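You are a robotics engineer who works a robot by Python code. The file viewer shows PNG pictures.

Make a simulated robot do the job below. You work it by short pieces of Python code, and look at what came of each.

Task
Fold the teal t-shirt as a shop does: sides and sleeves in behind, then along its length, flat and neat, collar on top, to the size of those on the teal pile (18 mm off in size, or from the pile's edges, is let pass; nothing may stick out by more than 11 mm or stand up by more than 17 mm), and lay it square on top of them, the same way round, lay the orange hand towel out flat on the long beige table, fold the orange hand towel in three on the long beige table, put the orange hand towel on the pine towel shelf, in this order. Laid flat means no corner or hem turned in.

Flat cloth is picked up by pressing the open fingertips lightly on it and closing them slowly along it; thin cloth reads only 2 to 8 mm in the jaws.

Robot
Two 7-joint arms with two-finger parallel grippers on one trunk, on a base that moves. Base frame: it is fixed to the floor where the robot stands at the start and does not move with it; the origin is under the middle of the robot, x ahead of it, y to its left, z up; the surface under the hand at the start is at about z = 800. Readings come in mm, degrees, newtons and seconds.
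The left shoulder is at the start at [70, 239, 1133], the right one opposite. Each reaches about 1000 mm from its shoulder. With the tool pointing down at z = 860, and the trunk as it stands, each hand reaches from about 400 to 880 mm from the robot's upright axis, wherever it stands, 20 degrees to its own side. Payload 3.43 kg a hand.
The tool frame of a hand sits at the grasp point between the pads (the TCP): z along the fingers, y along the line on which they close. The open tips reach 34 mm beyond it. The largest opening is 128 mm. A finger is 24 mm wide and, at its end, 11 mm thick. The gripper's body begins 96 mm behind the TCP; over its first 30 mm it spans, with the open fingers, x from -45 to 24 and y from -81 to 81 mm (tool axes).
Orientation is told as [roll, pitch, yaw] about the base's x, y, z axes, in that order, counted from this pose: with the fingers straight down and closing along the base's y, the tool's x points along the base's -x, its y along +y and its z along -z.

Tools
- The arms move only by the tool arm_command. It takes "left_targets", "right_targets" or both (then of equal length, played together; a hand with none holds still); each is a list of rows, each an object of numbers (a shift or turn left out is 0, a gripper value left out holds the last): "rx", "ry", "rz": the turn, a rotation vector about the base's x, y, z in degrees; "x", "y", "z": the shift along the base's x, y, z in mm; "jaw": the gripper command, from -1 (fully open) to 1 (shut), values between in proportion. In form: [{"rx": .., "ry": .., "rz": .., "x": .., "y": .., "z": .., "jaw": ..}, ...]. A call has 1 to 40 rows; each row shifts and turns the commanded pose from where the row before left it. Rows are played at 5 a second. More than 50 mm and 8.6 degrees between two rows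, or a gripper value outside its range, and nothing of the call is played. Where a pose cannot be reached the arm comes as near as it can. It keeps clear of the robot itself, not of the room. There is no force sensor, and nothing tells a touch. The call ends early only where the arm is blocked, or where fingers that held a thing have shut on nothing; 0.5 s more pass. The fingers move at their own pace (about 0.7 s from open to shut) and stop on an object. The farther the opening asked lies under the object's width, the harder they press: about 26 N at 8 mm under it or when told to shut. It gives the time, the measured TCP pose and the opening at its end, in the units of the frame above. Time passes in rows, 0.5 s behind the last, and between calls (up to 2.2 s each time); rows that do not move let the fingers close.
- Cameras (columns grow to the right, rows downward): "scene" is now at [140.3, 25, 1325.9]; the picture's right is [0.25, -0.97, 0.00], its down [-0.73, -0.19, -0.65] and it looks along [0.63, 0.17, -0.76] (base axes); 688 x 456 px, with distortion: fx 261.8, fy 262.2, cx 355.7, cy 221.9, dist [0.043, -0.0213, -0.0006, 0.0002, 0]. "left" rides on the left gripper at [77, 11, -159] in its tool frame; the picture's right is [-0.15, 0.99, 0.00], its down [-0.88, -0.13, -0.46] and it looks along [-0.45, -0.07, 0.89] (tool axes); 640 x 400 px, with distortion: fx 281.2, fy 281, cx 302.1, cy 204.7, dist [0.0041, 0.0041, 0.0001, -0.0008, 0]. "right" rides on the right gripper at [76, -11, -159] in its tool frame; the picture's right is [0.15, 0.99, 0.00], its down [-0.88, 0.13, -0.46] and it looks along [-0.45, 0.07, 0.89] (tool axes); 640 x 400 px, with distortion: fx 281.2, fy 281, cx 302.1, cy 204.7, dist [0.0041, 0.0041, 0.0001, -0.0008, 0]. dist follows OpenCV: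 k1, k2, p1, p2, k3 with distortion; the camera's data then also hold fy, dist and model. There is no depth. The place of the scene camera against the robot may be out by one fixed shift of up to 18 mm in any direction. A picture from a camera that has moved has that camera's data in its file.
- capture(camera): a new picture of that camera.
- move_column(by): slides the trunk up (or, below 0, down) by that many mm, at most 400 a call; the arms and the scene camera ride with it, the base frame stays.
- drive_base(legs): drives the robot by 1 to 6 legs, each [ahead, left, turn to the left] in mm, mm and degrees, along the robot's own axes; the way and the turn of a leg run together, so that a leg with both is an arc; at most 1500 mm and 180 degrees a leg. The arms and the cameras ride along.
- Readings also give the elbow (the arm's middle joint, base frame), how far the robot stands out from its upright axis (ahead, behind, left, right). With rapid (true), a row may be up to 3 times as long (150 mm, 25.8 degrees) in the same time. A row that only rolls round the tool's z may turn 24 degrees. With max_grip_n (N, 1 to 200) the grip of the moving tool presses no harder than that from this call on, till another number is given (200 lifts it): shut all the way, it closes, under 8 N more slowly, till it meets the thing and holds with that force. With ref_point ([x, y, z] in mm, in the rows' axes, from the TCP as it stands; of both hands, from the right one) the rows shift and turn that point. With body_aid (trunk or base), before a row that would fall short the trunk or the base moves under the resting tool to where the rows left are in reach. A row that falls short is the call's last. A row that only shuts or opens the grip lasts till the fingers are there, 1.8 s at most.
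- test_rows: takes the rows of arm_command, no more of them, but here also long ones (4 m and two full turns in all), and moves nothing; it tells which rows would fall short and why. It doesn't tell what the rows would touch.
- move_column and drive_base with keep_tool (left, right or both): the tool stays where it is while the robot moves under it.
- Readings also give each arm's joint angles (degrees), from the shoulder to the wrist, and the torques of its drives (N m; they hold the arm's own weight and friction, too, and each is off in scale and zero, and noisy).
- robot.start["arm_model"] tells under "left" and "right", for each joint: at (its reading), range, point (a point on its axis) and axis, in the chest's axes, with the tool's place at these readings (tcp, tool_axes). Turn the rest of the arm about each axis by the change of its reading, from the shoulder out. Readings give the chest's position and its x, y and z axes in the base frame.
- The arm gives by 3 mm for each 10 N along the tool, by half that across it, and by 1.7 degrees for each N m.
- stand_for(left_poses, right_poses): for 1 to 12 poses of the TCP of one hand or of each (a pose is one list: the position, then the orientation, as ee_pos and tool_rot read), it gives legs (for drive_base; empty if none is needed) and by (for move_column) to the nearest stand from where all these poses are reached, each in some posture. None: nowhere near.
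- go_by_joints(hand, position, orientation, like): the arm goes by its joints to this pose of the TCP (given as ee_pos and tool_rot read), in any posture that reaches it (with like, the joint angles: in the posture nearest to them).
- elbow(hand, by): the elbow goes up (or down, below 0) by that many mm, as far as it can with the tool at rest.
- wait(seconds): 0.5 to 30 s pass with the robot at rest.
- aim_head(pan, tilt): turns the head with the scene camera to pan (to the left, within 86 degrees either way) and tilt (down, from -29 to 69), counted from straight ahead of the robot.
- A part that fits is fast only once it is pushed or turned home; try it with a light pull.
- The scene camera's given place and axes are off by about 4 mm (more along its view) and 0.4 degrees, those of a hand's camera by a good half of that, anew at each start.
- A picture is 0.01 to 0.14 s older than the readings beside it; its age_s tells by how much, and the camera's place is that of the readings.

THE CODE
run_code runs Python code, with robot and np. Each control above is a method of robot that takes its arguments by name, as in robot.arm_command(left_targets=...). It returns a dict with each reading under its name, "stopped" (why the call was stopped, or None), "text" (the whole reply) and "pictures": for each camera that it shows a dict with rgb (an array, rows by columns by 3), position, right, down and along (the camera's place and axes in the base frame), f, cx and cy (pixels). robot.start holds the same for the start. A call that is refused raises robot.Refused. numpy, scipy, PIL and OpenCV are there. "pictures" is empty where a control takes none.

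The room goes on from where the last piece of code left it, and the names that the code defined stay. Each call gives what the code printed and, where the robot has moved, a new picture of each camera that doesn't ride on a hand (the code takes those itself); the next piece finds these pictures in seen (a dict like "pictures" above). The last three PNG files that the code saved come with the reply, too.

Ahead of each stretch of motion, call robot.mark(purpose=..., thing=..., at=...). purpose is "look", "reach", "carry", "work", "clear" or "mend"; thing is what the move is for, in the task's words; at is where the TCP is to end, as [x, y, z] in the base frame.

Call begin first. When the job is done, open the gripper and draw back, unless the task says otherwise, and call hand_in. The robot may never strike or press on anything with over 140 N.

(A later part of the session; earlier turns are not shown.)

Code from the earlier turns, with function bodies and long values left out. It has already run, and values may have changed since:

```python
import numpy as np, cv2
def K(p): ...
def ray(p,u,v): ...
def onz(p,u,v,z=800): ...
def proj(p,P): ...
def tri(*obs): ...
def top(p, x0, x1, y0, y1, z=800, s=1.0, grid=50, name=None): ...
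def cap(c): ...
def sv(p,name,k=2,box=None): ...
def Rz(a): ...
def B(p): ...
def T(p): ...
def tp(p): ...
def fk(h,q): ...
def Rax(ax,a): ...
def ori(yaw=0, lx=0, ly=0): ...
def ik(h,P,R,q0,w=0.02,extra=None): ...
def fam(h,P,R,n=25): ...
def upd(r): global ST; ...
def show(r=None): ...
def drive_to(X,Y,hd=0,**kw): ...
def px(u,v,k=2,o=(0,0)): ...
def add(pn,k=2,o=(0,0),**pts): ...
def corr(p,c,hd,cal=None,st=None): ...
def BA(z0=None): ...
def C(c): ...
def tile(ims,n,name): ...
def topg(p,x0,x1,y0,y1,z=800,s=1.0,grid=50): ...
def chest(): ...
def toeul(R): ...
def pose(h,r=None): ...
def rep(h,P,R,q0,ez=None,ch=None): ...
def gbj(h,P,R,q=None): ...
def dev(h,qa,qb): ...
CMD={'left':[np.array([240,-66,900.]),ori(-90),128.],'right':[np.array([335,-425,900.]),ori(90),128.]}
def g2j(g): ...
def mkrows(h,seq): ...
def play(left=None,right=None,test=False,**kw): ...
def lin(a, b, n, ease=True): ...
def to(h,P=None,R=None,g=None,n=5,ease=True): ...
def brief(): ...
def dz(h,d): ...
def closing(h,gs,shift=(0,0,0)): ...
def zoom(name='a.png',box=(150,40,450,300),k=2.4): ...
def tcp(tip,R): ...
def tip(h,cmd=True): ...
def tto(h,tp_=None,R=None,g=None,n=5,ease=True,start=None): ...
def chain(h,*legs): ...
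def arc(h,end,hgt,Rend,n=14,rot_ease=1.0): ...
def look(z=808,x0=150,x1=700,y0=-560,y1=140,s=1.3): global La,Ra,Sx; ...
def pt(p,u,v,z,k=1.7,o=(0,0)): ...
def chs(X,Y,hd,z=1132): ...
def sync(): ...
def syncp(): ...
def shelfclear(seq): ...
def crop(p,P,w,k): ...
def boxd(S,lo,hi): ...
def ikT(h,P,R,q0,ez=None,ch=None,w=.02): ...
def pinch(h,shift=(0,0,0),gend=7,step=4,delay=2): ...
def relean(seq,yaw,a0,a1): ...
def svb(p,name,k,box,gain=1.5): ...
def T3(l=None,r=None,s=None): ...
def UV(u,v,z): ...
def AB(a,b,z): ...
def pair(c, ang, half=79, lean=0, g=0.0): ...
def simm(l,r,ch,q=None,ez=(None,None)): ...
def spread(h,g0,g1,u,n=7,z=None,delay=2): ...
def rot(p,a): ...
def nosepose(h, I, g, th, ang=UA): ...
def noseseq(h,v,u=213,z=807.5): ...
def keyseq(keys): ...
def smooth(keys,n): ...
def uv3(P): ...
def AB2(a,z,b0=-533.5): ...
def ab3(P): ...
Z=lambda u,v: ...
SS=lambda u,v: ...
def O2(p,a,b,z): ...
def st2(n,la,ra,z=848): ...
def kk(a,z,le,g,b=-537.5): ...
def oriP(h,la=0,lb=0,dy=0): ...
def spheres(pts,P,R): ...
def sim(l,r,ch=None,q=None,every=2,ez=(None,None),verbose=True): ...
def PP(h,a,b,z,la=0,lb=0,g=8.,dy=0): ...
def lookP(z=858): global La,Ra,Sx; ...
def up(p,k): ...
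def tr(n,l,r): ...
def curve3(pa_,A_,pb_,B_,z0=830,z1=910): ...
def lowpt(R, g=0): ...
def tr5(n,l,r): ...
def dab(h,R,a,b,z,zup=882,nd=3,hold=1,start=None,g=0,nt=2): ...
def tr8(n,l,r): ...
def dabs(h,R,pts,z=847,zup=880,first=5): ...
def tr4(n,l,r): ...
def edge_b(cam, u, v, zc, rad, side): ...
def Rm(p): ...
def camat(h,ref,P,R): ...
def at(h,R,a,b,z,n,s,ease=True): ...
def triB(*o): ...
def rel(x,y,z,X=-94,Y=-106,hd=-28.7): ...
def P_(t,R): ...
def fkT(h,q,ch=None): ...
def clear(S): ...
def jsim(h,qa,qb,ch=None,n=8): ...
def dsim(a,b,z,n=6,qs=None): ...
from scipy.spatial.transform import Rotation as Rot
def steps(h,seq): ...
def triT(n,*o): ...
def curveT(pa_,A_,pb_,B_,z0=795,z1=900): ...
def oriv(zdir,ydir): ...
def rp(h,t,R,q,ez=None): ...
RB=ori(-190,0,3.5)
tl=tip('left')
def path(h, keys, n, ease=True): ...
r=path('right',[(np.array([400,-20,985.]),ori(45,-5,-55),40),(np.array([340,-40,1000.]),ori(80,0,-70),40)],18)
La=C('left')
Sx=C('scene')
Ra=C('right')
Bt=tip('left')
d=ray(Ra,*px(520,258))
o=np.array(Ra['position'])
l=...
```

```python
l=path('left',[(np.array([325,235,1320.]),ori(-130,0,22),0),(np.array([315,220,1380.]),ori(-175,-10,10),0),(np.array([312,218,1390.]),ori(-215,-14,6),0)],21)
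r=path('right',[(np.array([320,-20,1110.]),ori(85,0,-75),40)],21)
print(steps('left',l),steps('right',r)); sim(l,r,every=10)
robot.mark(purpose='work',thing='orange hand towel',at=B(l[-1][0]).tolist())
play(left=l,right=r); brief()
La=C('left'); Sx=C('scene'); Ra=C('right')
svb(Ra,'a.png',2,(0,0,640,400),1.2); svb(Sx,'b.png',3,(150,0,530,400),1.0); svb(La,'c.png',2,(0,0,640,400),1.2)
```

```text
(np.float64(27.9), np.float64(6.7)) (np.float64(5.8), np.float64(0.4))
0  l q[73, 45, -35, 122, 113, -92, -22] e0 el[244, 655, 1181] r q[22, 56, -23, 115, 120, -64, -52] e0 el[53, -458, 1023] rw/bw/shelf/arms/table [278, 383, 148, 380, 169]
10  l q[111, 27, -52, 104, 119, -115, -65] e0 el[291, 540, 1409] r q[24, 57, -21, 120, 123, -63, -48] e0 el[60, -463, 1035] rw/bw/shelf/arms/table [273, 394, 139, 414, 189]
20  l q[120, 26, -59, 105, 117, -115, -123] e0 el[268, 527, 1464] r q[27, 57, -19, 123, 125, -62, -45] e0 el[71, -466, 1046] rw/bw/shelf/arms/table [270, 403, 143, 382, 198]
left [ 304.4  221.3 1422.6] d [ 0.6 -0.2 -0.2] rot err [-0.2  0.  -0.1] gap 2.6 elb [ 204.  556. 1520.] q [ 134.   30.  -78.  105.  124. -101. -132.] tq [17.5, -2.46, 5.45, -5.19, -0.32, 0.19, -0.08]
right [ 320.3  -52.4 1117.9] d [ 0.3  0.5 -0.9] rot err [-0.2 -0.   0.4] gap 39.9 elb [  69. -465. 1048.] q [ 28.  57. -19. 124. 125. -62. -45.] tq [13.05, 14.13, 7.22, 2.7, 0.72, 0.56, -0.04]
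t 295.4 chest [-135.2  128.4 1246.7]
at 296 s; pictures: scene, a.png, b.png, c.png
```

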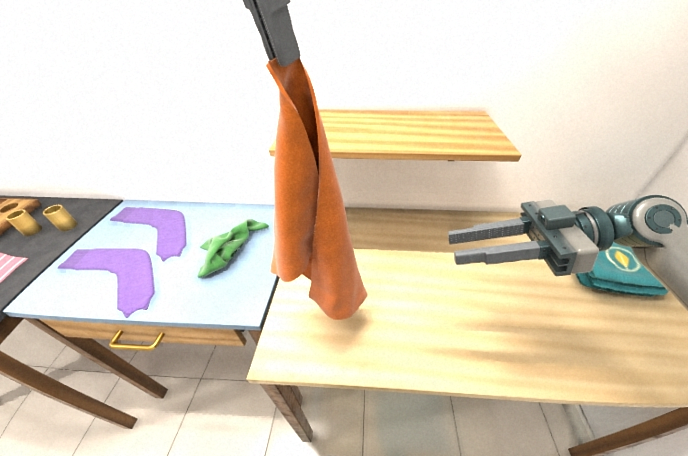

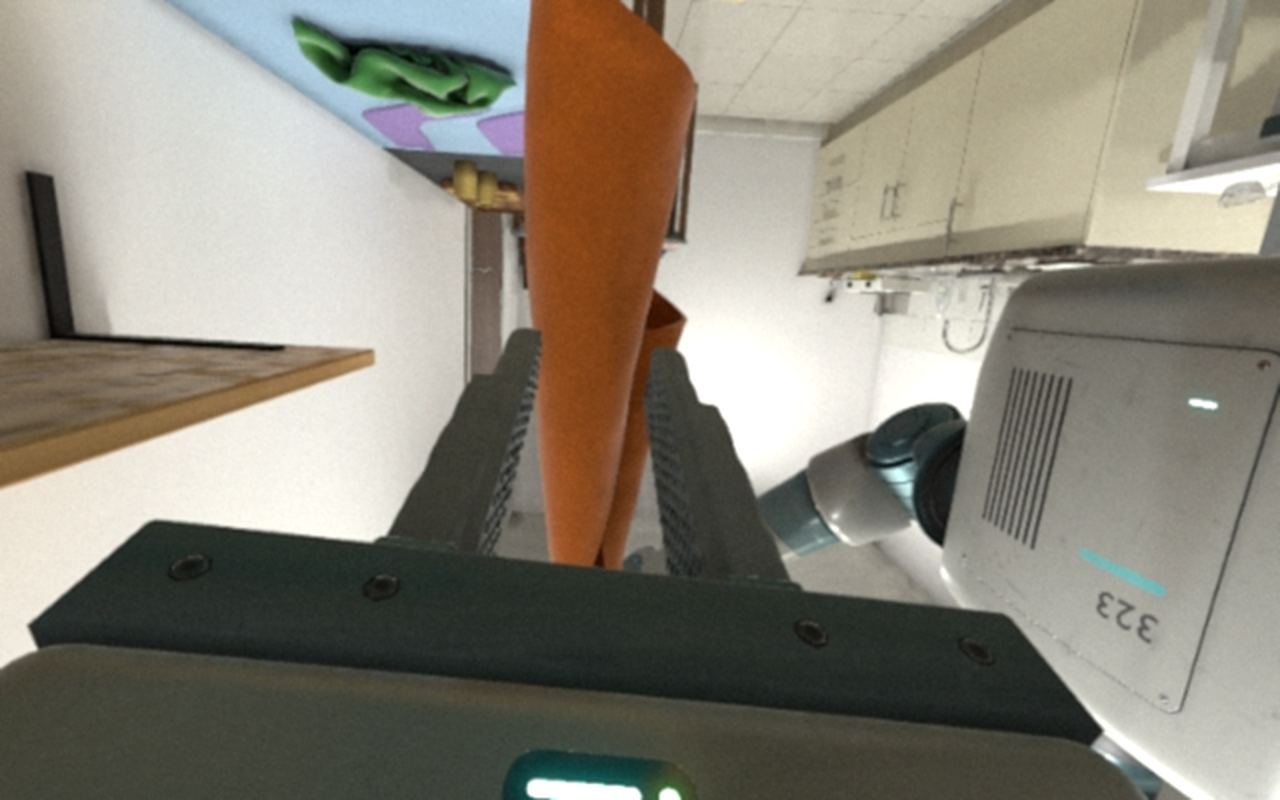

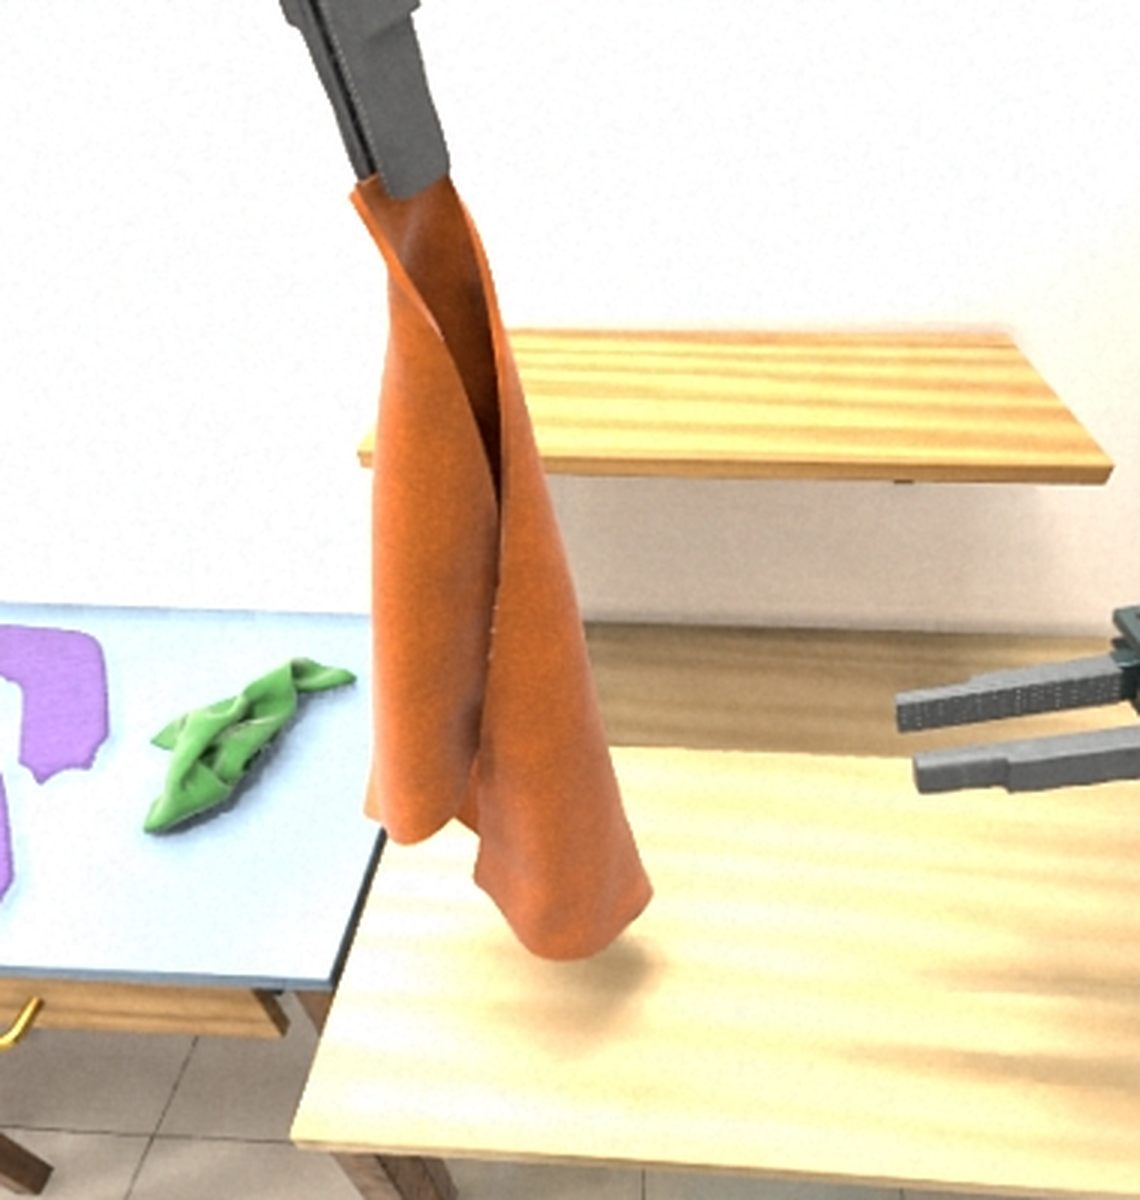

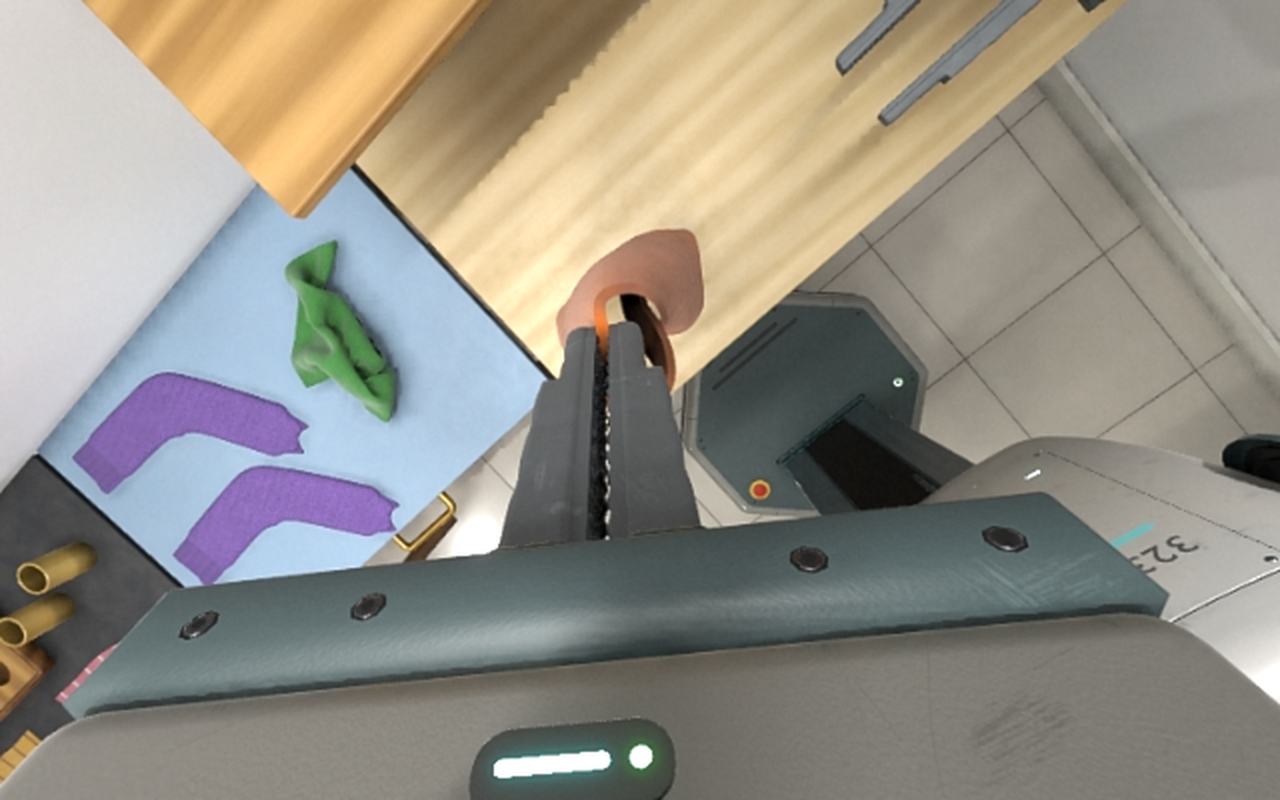

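```python
S2_=C('scene'); L2_=C('left')
svb(S2_,'a.png',8,(255,190,385,335),1.15); svb(L2_,'b.png',9,(265,100,375,215),1.2); svb(S2_,'c.png',8,(255,45,385,195),1.15)
print(np.abs(S2_['rgb'].astype(int)-Sx['rgb'])[50:330,260:380].mean(), np.abs(S2_['rgb'].astype(int)-Sx['rgb'])[50:330,400:520].mean())
Bt=tip('left'); d=ray(S2_,308,292.5); o=np.array(S2_['position'])
for t in range(480,760,30): P=o+d*t; print(np.round(P), round(np.linalg.norm(P-Bt)), np.round(proj(L2_,P),1))
```

```text
9.098501984126985 1.8291666666666666
[ 253.  223. 1053.] 343 [[336.5 179.8]]
[ 268.  230. 1028.] 365 [[328.7 174.5]]
[ 284.  236. 1003.] 388 [[321.5 169.6]]
[300. 242. 978.] 413 [[314.8 165.1]]
[315. 249. 953.] 438 [[308.6 160.9]]
[331. 255. 928.] 463 [[302.9 157.1]]
[346. 261. 904.] 490 [[297.6 153.4]]
[362. 268. 879.] 516 [[292.6 150.1]]
[378. 274. 854.] 543 [[287.9 146.9]]
[393. 281. 829.] 570 [[283.6 144. ]]
at 298 s; pictures: a.png, b.png, c.png
```

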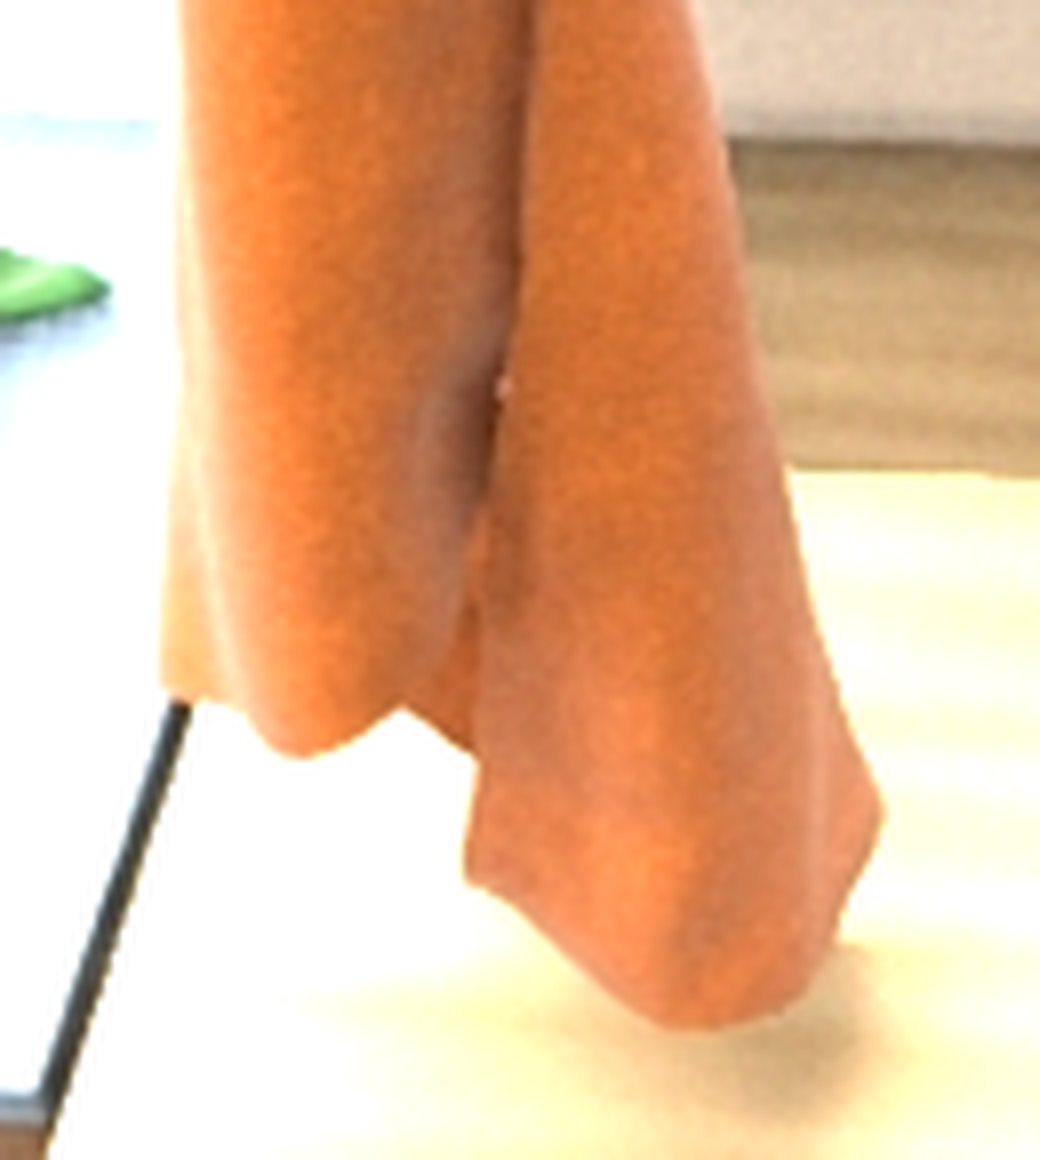

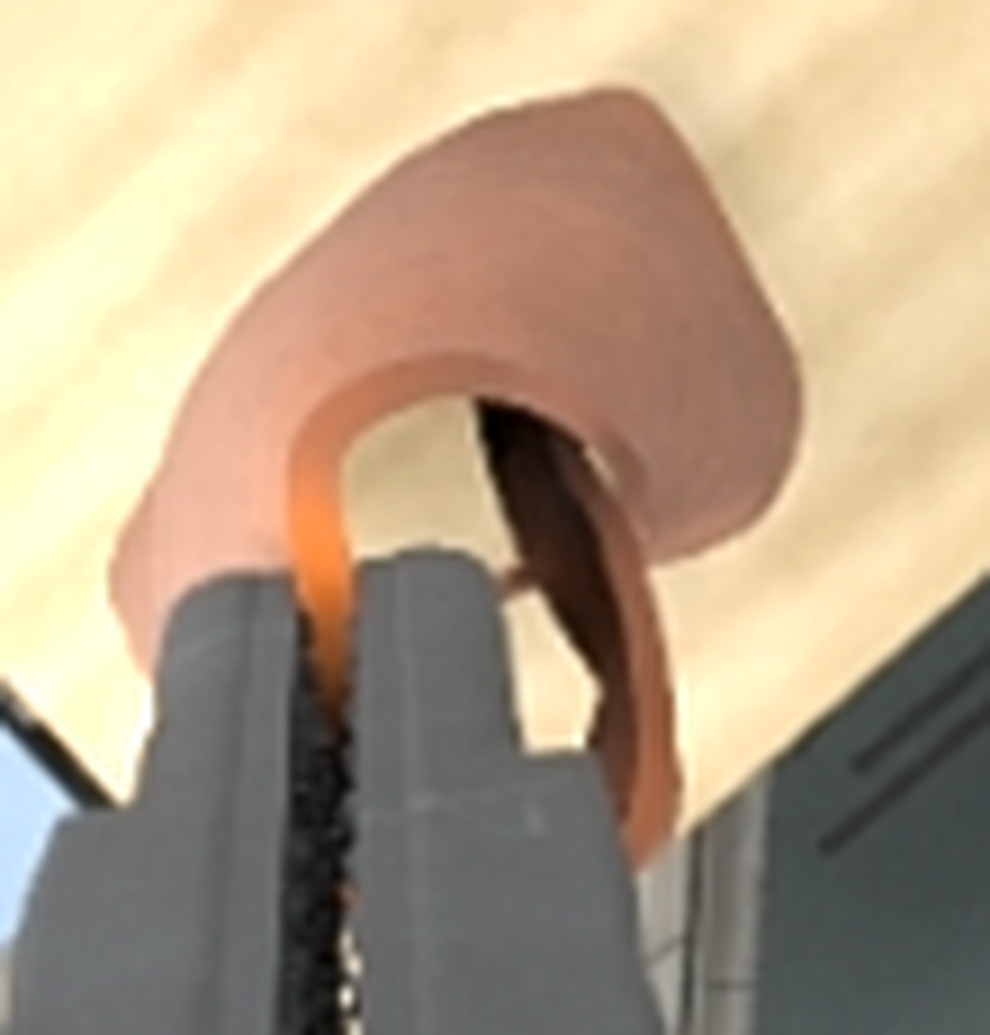

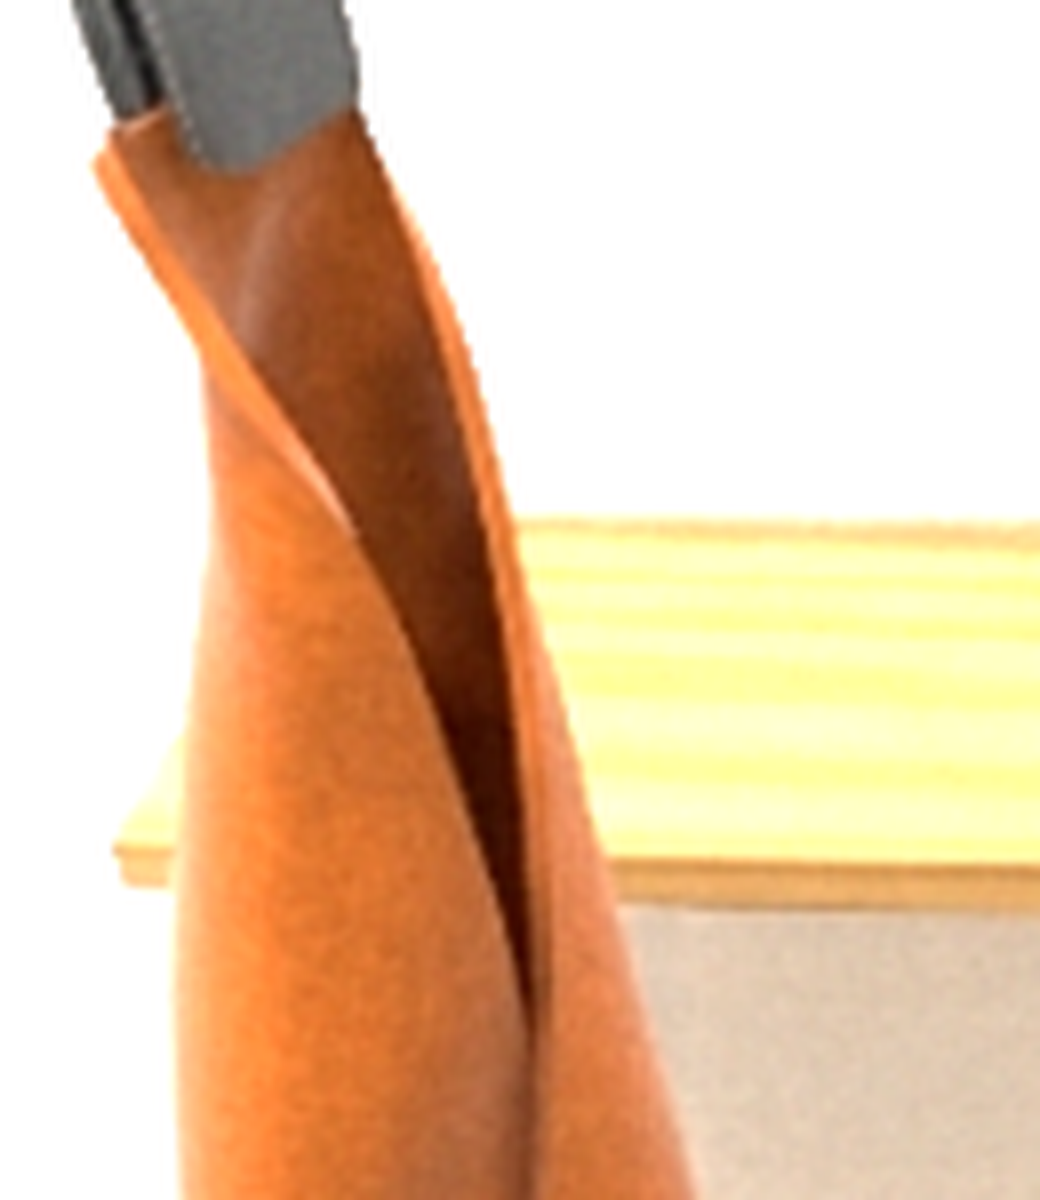

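```python
print(triT('C',(S2_,313.2,300),(L2_,321.7,165))-Bt)
n=24
t=np.cumsum(np.minimum(1,np.minimum(np.arange(n)+1,n-np.arange(n))/3.0)); t/=t[-1]
l=[]
for s in t:
    R=ori(-215+180*s,-14,6); l.append((tcp(np.array([312,218,1390.])+s*np.array([-12,0,0]),R),R,0))
r=path('right',[(np.array([275,70,990.]),ori(62,0,0)@np.eye(3),40)],n) if False else None
def side(hd,pitch):
    # right hand: fingers point along heading hd, pitch below level, camera underneath, closing level
    z=np.array([np.cos(np.radians(hd))*np.cos(np.radians(pitch)),np.sin(np.radians(hd))*np.cos(np.radians(pitch)),-np.sin(np.radians(pitch))])
    return oriv(z,[-np.sin(np.radians(hd)),np.cos(np.radians(hd)),0])
print(np.round(side(90,15),2),np.round(CMD['right'][1],2))
r=path('right',[(np.array([280,70,1010.]),side(68,14),40)],n)
print(steps('left',l),steps('right',r)); sim(l,r,every=6); play(left=l,right=r,test=True)
```

```text
C [289.2 231.5 967.6] [[-0.2, 0.0], [0.1, -0.2]]
[ -22.77316482   13.451526   -422.37398979]
[[-0.   -1.    0.  ]
 [-0.26  0.    0.97]
 [-0.97 -0.   -0.26]] [[-0.09 -1.    0.  ]
 [-0.26  0.02  0.97]
 [-0.96  0.08 -0.26]]
(np.float64(0.5), np.float64(8.2)) (np.float64(6.7), np.float64(1.0))
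0  l q[134, 31, -79, 105, 124, -101, -129] e0 el[205, 555, 1521] r q[27, 57, -19, 124, 125, -61, -44] e0 el[70, -467, 1045] rw/bw/shelf/arms/table [269, 405, 145, 382, 197]
6  l q[141, 31, -88, 105, 128, -95, -87] e0 el[172, 560, 1547] r q[22, 58, -20, 130, 116, -51, -41] e0 el[47, -469, 1036] rw/bw/shelf/arms/table [267, 429, 170, 387, 197]
12  l q[150, 31, -100, 105, 133, -88, -43] e0 el[132, 558, 1576] r q[16, 57, -22, 137, 102, -43, -33] e0 el[28, -465, 1020] rw/bw/shelf/arms/table [271, 455, 200, 395, 189]
18  l q[159, 29, -112, 106, 139, -82, -1] e0 el[86, 545, 1607] r q[9, 52, -23, 142, 82, -40, -22] e0 el[6, -443, 982] rw/bw/shelf/arms/table [293, 458, 232, 407, 169]
23  l q[165, 26, -121, 106, 145, -77, 26] e0 el[52, 530, 1627] r q[5, 47, -23, 144, 70, -41, -18] e2 el[-14, -417, 948] rw/bw/shelf/arms/table [319, 471, 254, 415, 155]
every row is in reach
at 300 s; pictures: scene
```

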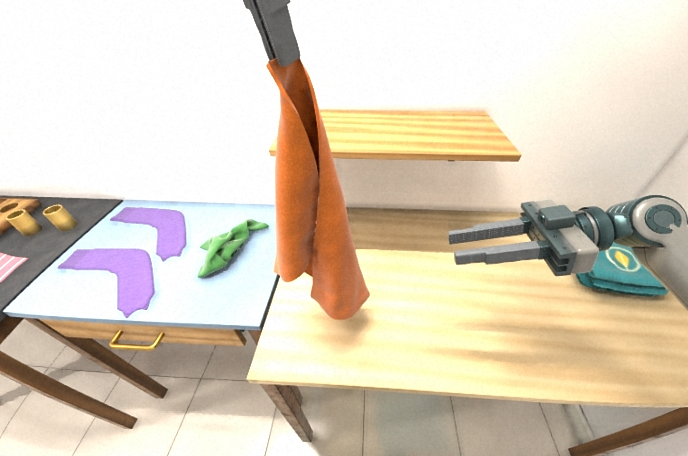

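```python
l=[]
for s in t:
    R=ori(-215+180*s,-14,6); l.append((tcp(np.array([312,218,1390.])+s*np.array([18,0,0]),R),R,0))
r=path('right',[(np.array([325,60,1000.]),side(78,14),40)],n)
sim(l,r,every=12)
robot.mark(purpose='reach',thing='orange hand towel',at=B(r[-1][0]).tolist())
play(left=l,right=r); brief()
La=C('left'); Sx=C('scene'); Ra=C('right')
svb(Ra,'a.png',2,(0,0,640,400),1.3); svb(Sx,'b.png',3,(150,0,530,400),1.0); svb(La,'c.png',5,(200,60,420,260),1.2)
```

```text
0  l q[134, 31, -79, 105, 124, -101, -130] e0 el[205, 555, 1521] r q[27, 57, -19, 124, 125, -61, -45] e0 el[71, -466, 1045] rw/bw/shelf/arms/table [270, 404, 144, 382, 197]
12  l q[149, 30, -101, 103, 132, -88, -45] e0 el[138, 553, 1575] r q[21, 54, -23, 128, 111, -51, -43] e0 el[54, -449, 1009] rw/bw/shelf/arms/table [287, 417, 164, 403, 167]
23  l q[164, 24, -124, 102, 144, -76, 22] e0 el[64, 517, 1628] r q[16, 49, -28, 130, 97, -44, -41] e0 el[40, -425, 972] rw/bw/shelf/arms/table [311, 429, 192, 430, 137]
left [ 321.5  220.7 1422.4] d [-0.3 -0.8 -0.4] rot err [ 0.  -0.1 -0.3] gap 2.6 elb [ 125.  549. 1585.] q [ 151.   29. -105.  102.  134.  -86.   34.] tq [14.48, -2.96, 4.85, -6.87, -0.33, 0.1, 0.03]
right [ 318.4   27.9 1007.8] d [ 0.2  0.1 -0.4] rot err [-0.   0.4  0.2] gap 39.9 elb [  38. -427.  978.] q [ 16.  50. -28. 130.  98. -43. -41.] tq [11.78, 11.89, 5.91, 5.08, 0.38, 0.68, 0.0]
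t 305.5 chest [-135.6  128.6 1247.2]
at 306 s; pictures: scene, a.png, b.png, c.png
```

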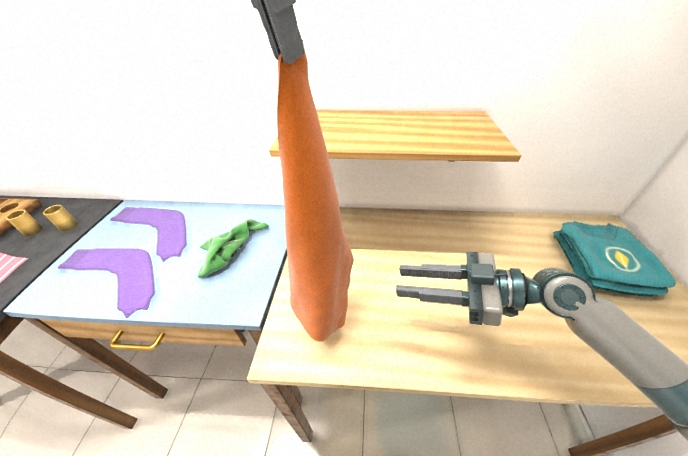

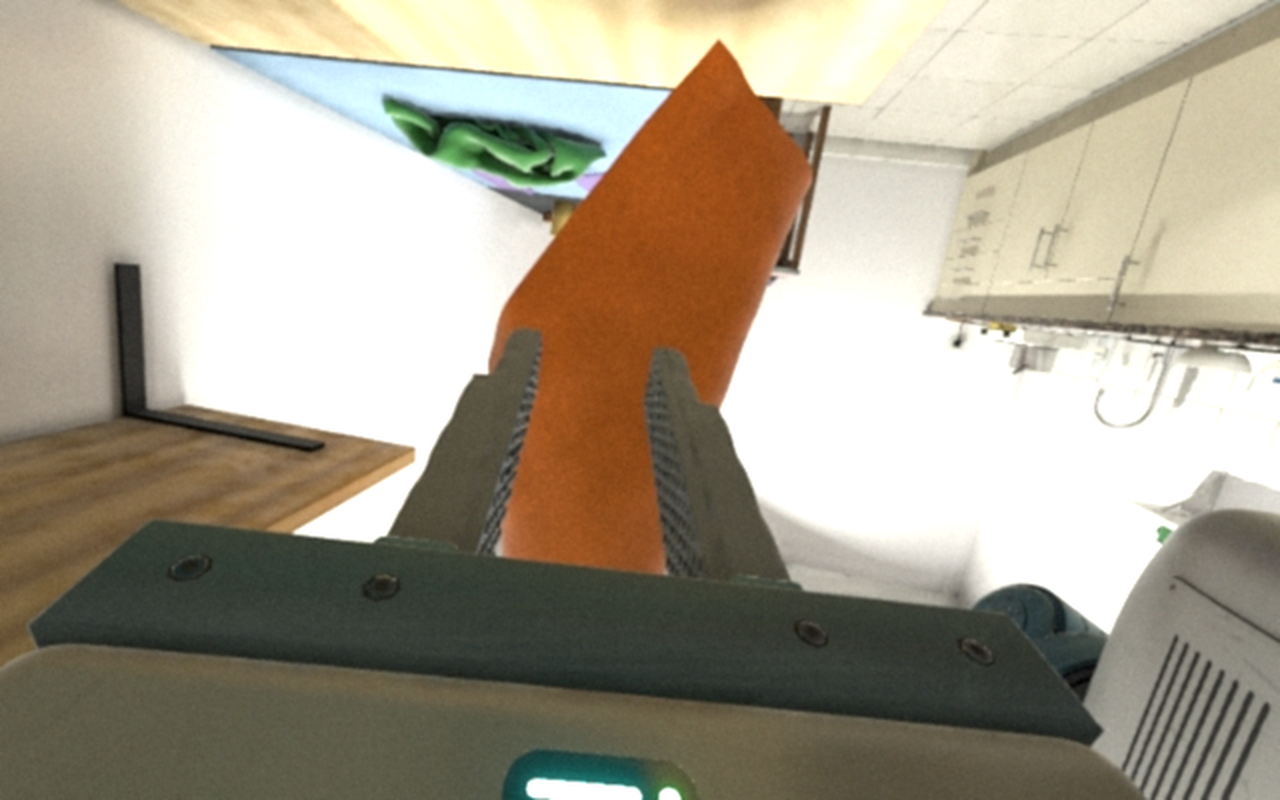

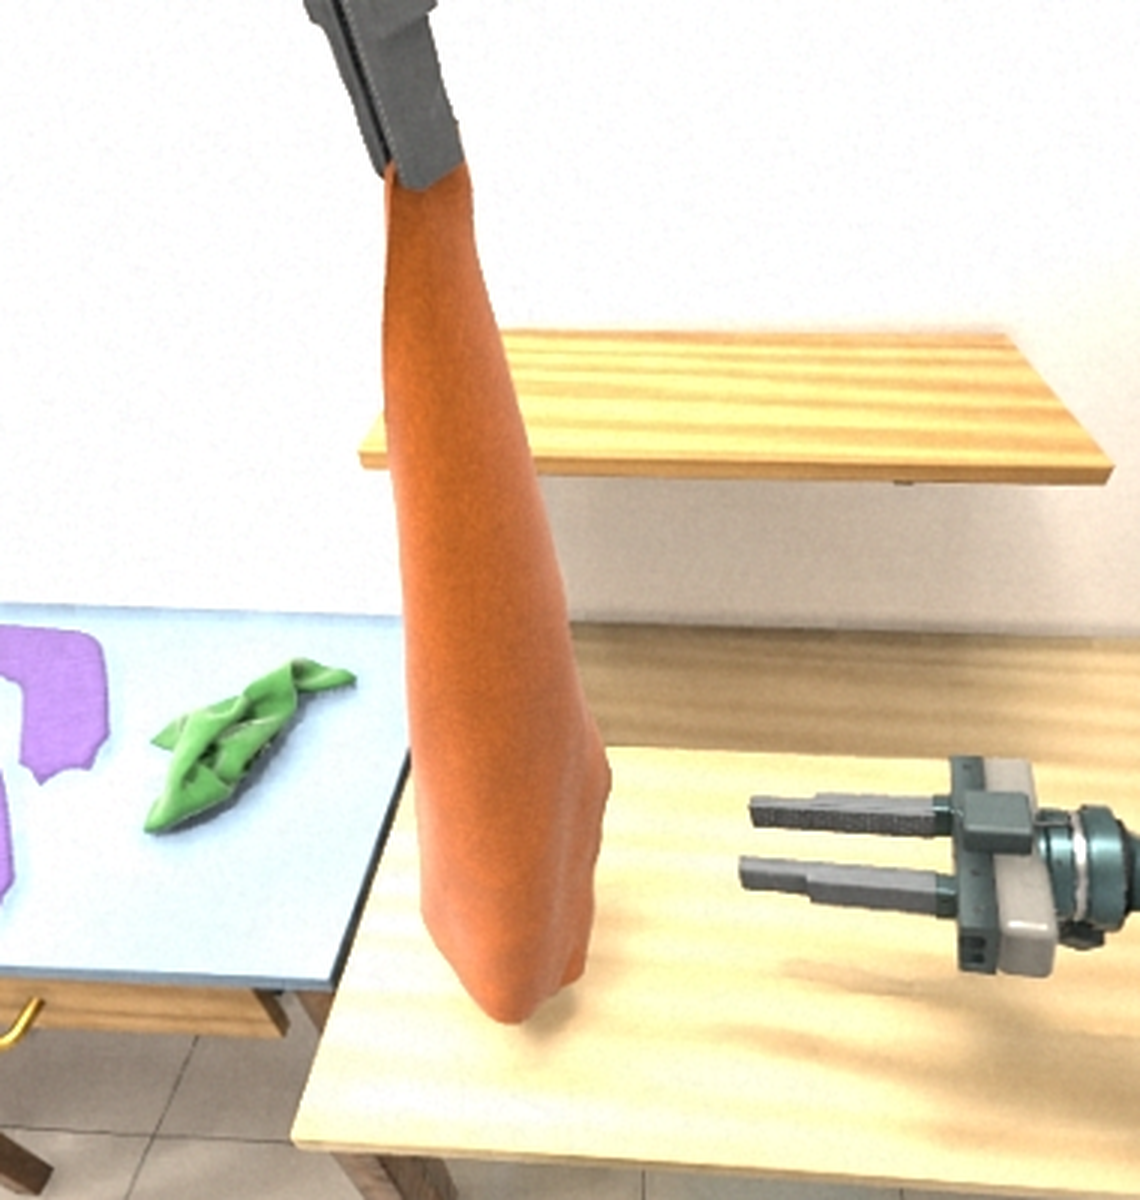

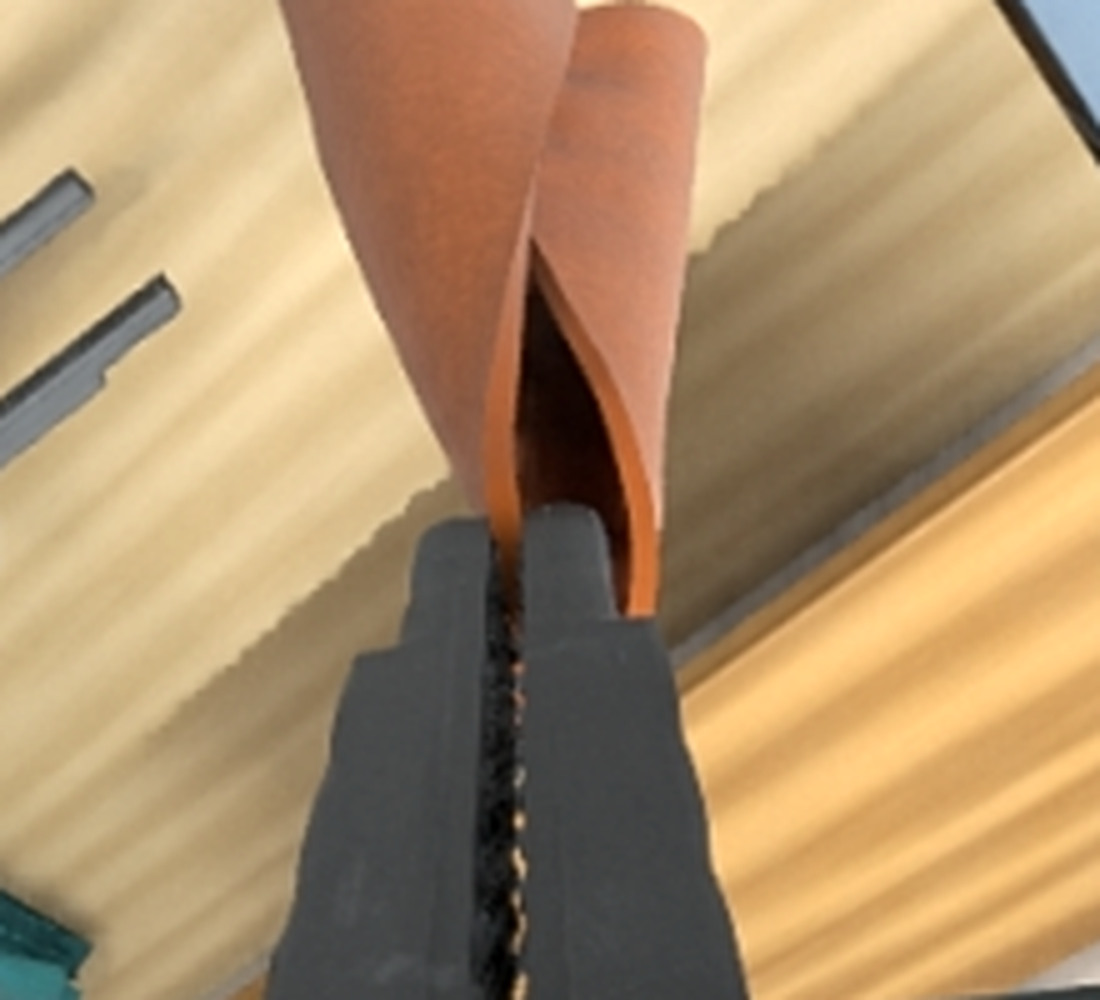

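```python
La=C('left'); Sx=C('scene'); Ra=C('right')
svb(Ra,'a.png',4,(200,0,470,290),1.8); svb(Sx,'b.png',7,(260,200,400,360),1.1); svb(La,'c.png',4,(170,0,440,260),1.2)
```

```text
at 308 s; pictures: a.png, b.png, c.png
```

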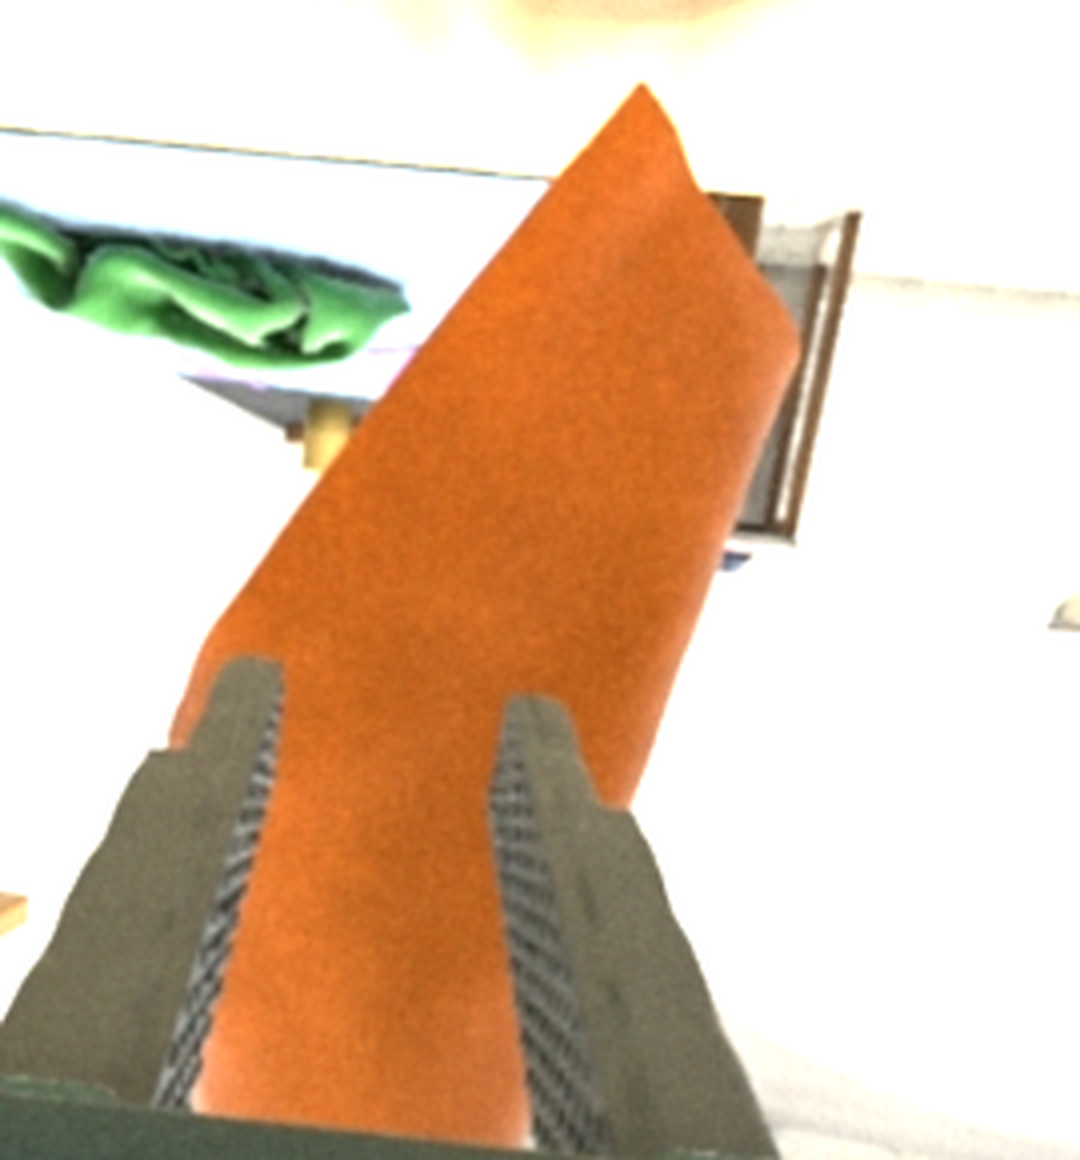

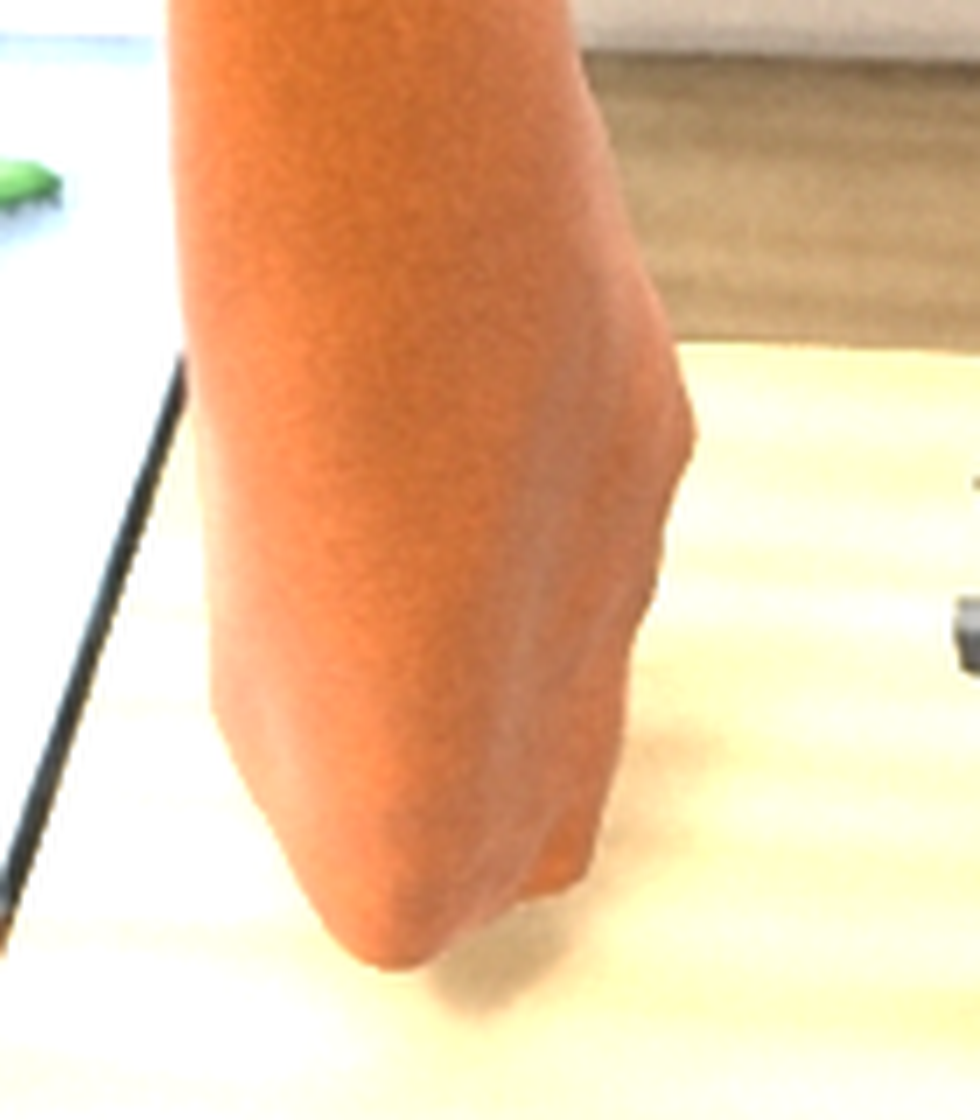

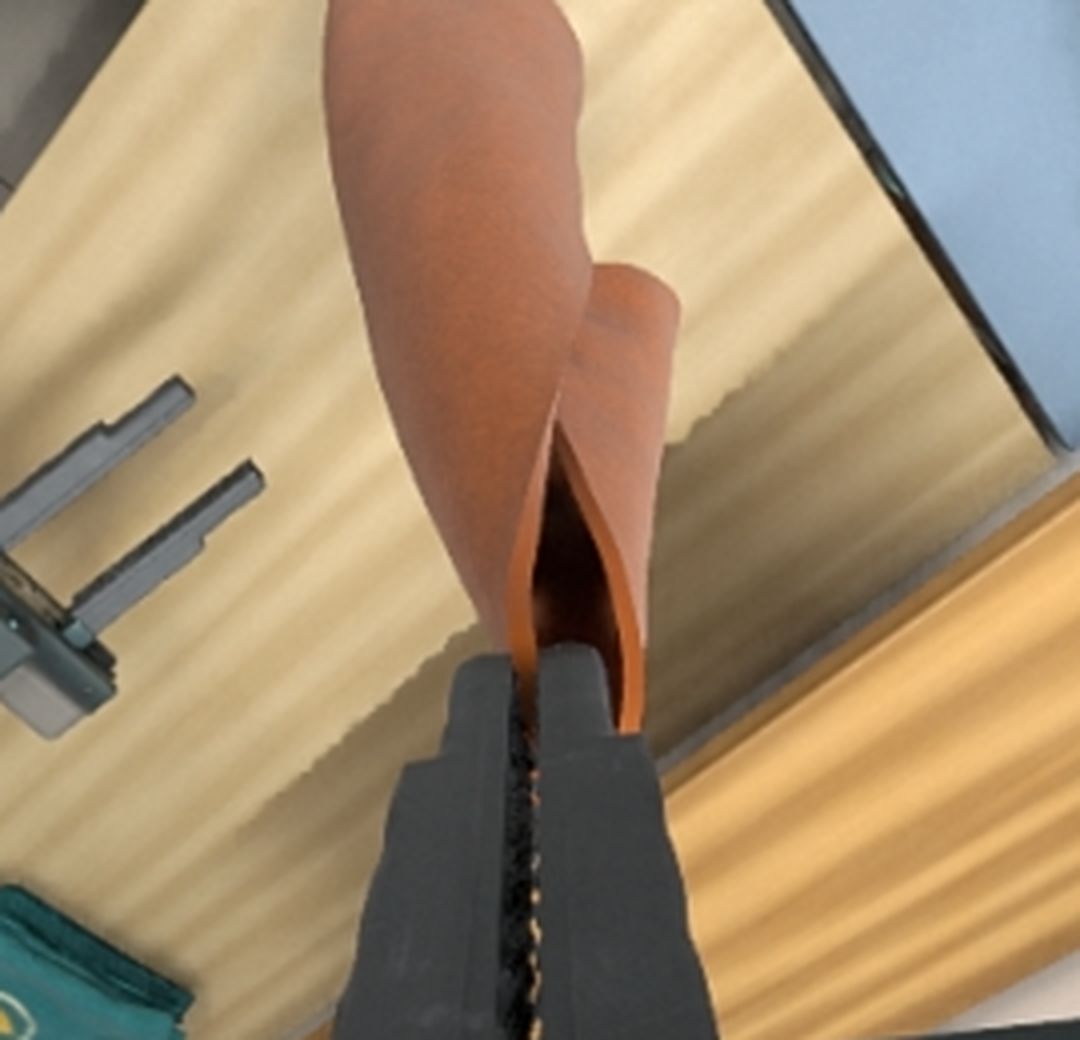

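```python
os_=(260,200); orr=(200,0)
Dc=triT('D',(Ra,*px(642,83,4,orr)),(Sx,*px(585,878,7,os_)))
print('DA'); curveT(Ra,[px(*p_,4,orr) for p_ in [(600,128),(550,182),(480,268),(410,355),(320,478),(215,632)]],Sx,[px(*p_,7,os_) for p_ in [(585,878),(605,810),(622,740),(632,650),(660,560),(675,480),(695,440)]],850,1150)
print('DC'); curveT(Ra,[px(*p_,4,orr) for p_ in [(672,125),(695,185),(740,245),(790,320)]],Sx,[px(*p_,7,os_) for p_ in [(585,878),(555,895),(520,905),(470,938),(420,966),(380,966),(335,935)]],850,1150)
print(tip('left'))
```

```text
D [303.4 175.9 841.3] [[1.3, -0.7], [-0.0, -0.6]]
DA
(349.6, 31.6) [([313.0, 172.0, 854.0], 0.2)]
(337.1, 45.1) [([323.0, 167.0, 870.0], 0.2)]
(319.6, 66.6) [([338.0, 163.0, 892.0], 0.0)]
(302.1, 88.4) [([352.0, 159.0, 916.0], 0.1)]
(279.6, 119.1) [([371.0, 151.0, 950.0], 0.3)]
(253.4, 157.6) []
DC
(367.6, 30.9) []
(373.4, 45.9) [([287.0, 180.0, 863.0], 0.1)]
(384.6, 60.9) [([269.0, 250.0, 856.0], 0.1), ([272.0, 200.0, 870.0], 0.2)]
(397.1, 79.6) [([251.0, 232.0, 881.0], 0.1), ([253.0, 217.0, 884.0], 0.1)]
[ 330.  218. 1390.]
at 308 s; pictures: none, as the robot has not moved
```

```python
l=path('left',[(np.array([360,180,1435.]),ori(-110,-14,6),0)],12)
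r=path('right',[(np.array([315,105,912.]),side(88,16),40)],12)
print(steps('left',l),steps('right',r)); sim(l,r,every=6)
robot.mark(purpose='reach',thing='orange hand towel',at=B(r[-1][0]).tolist())
play(left=l,right=r); brief()
Sx=C('scene'); Ra=C('right')
svb(Ra,'a.png',2,(0,0,640,400),1.3); svb(Sx,'b.png',6,(260,200,440,360),1.0)
```

```text
(np.float64(6.6), np.float64(7.5)) (np.float64(9.8), np.float64(1.0))
0  l q[151, 29, -104, 102, 133, -87, 31] e0 el[131, 547, 1583] r q[16, 49, -29, 129, 97, -43, -42] e0 el[41, -426, 974] rw/bw/shelf/arms/table [310, 428, 193, 432, 138]
6  l q[144, 26, -95, 94, 129, -94, -9] e0 el[168, 523, 1571] r q[17, 44, -33, 123, 99, -48, -51] e0 el[50, -398, 948] rw/bw/shelf/arms/table [338, 412, 211, 470, 96]
11  l q[141, 23, -89, 88, 126, -99, -38] e0 el[190, 501, 1564] r q[17, 41, -36, 118, 100, -51, -57] e0 el[57, -377, 932] rw/bw/shelf/arms/table [359, 407, 228, 501, 64]
left [ 351.1  183.2 1467.3] d [-0.6 -0.3 -0.5] rot err [-0.3  0.1  0. ] gap 2.6 elb [ 190.  504. 1562.] q [140.  23. -88.  89. 126. -99. -38.] tq [17.97, -1.45, 6.06, -5.68, -0.36, 0.08, -0.16]
right [314.   73.  920.7] d [ 0.1  0.7 -0.7] rot err [0.2 0.2 0.1] gap 39.9 elb [  54. -376.  934.] q [ 17.  41. -36. 118. 101. -51. -58.] tq [13.07, 8.99, 5.49, 6.03, 0.6, 0.3, 0.01]
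t 310.9 chest [-135.3  128.6 1247.1]
at 311 s; pictures: scene, a.png, b.png
```

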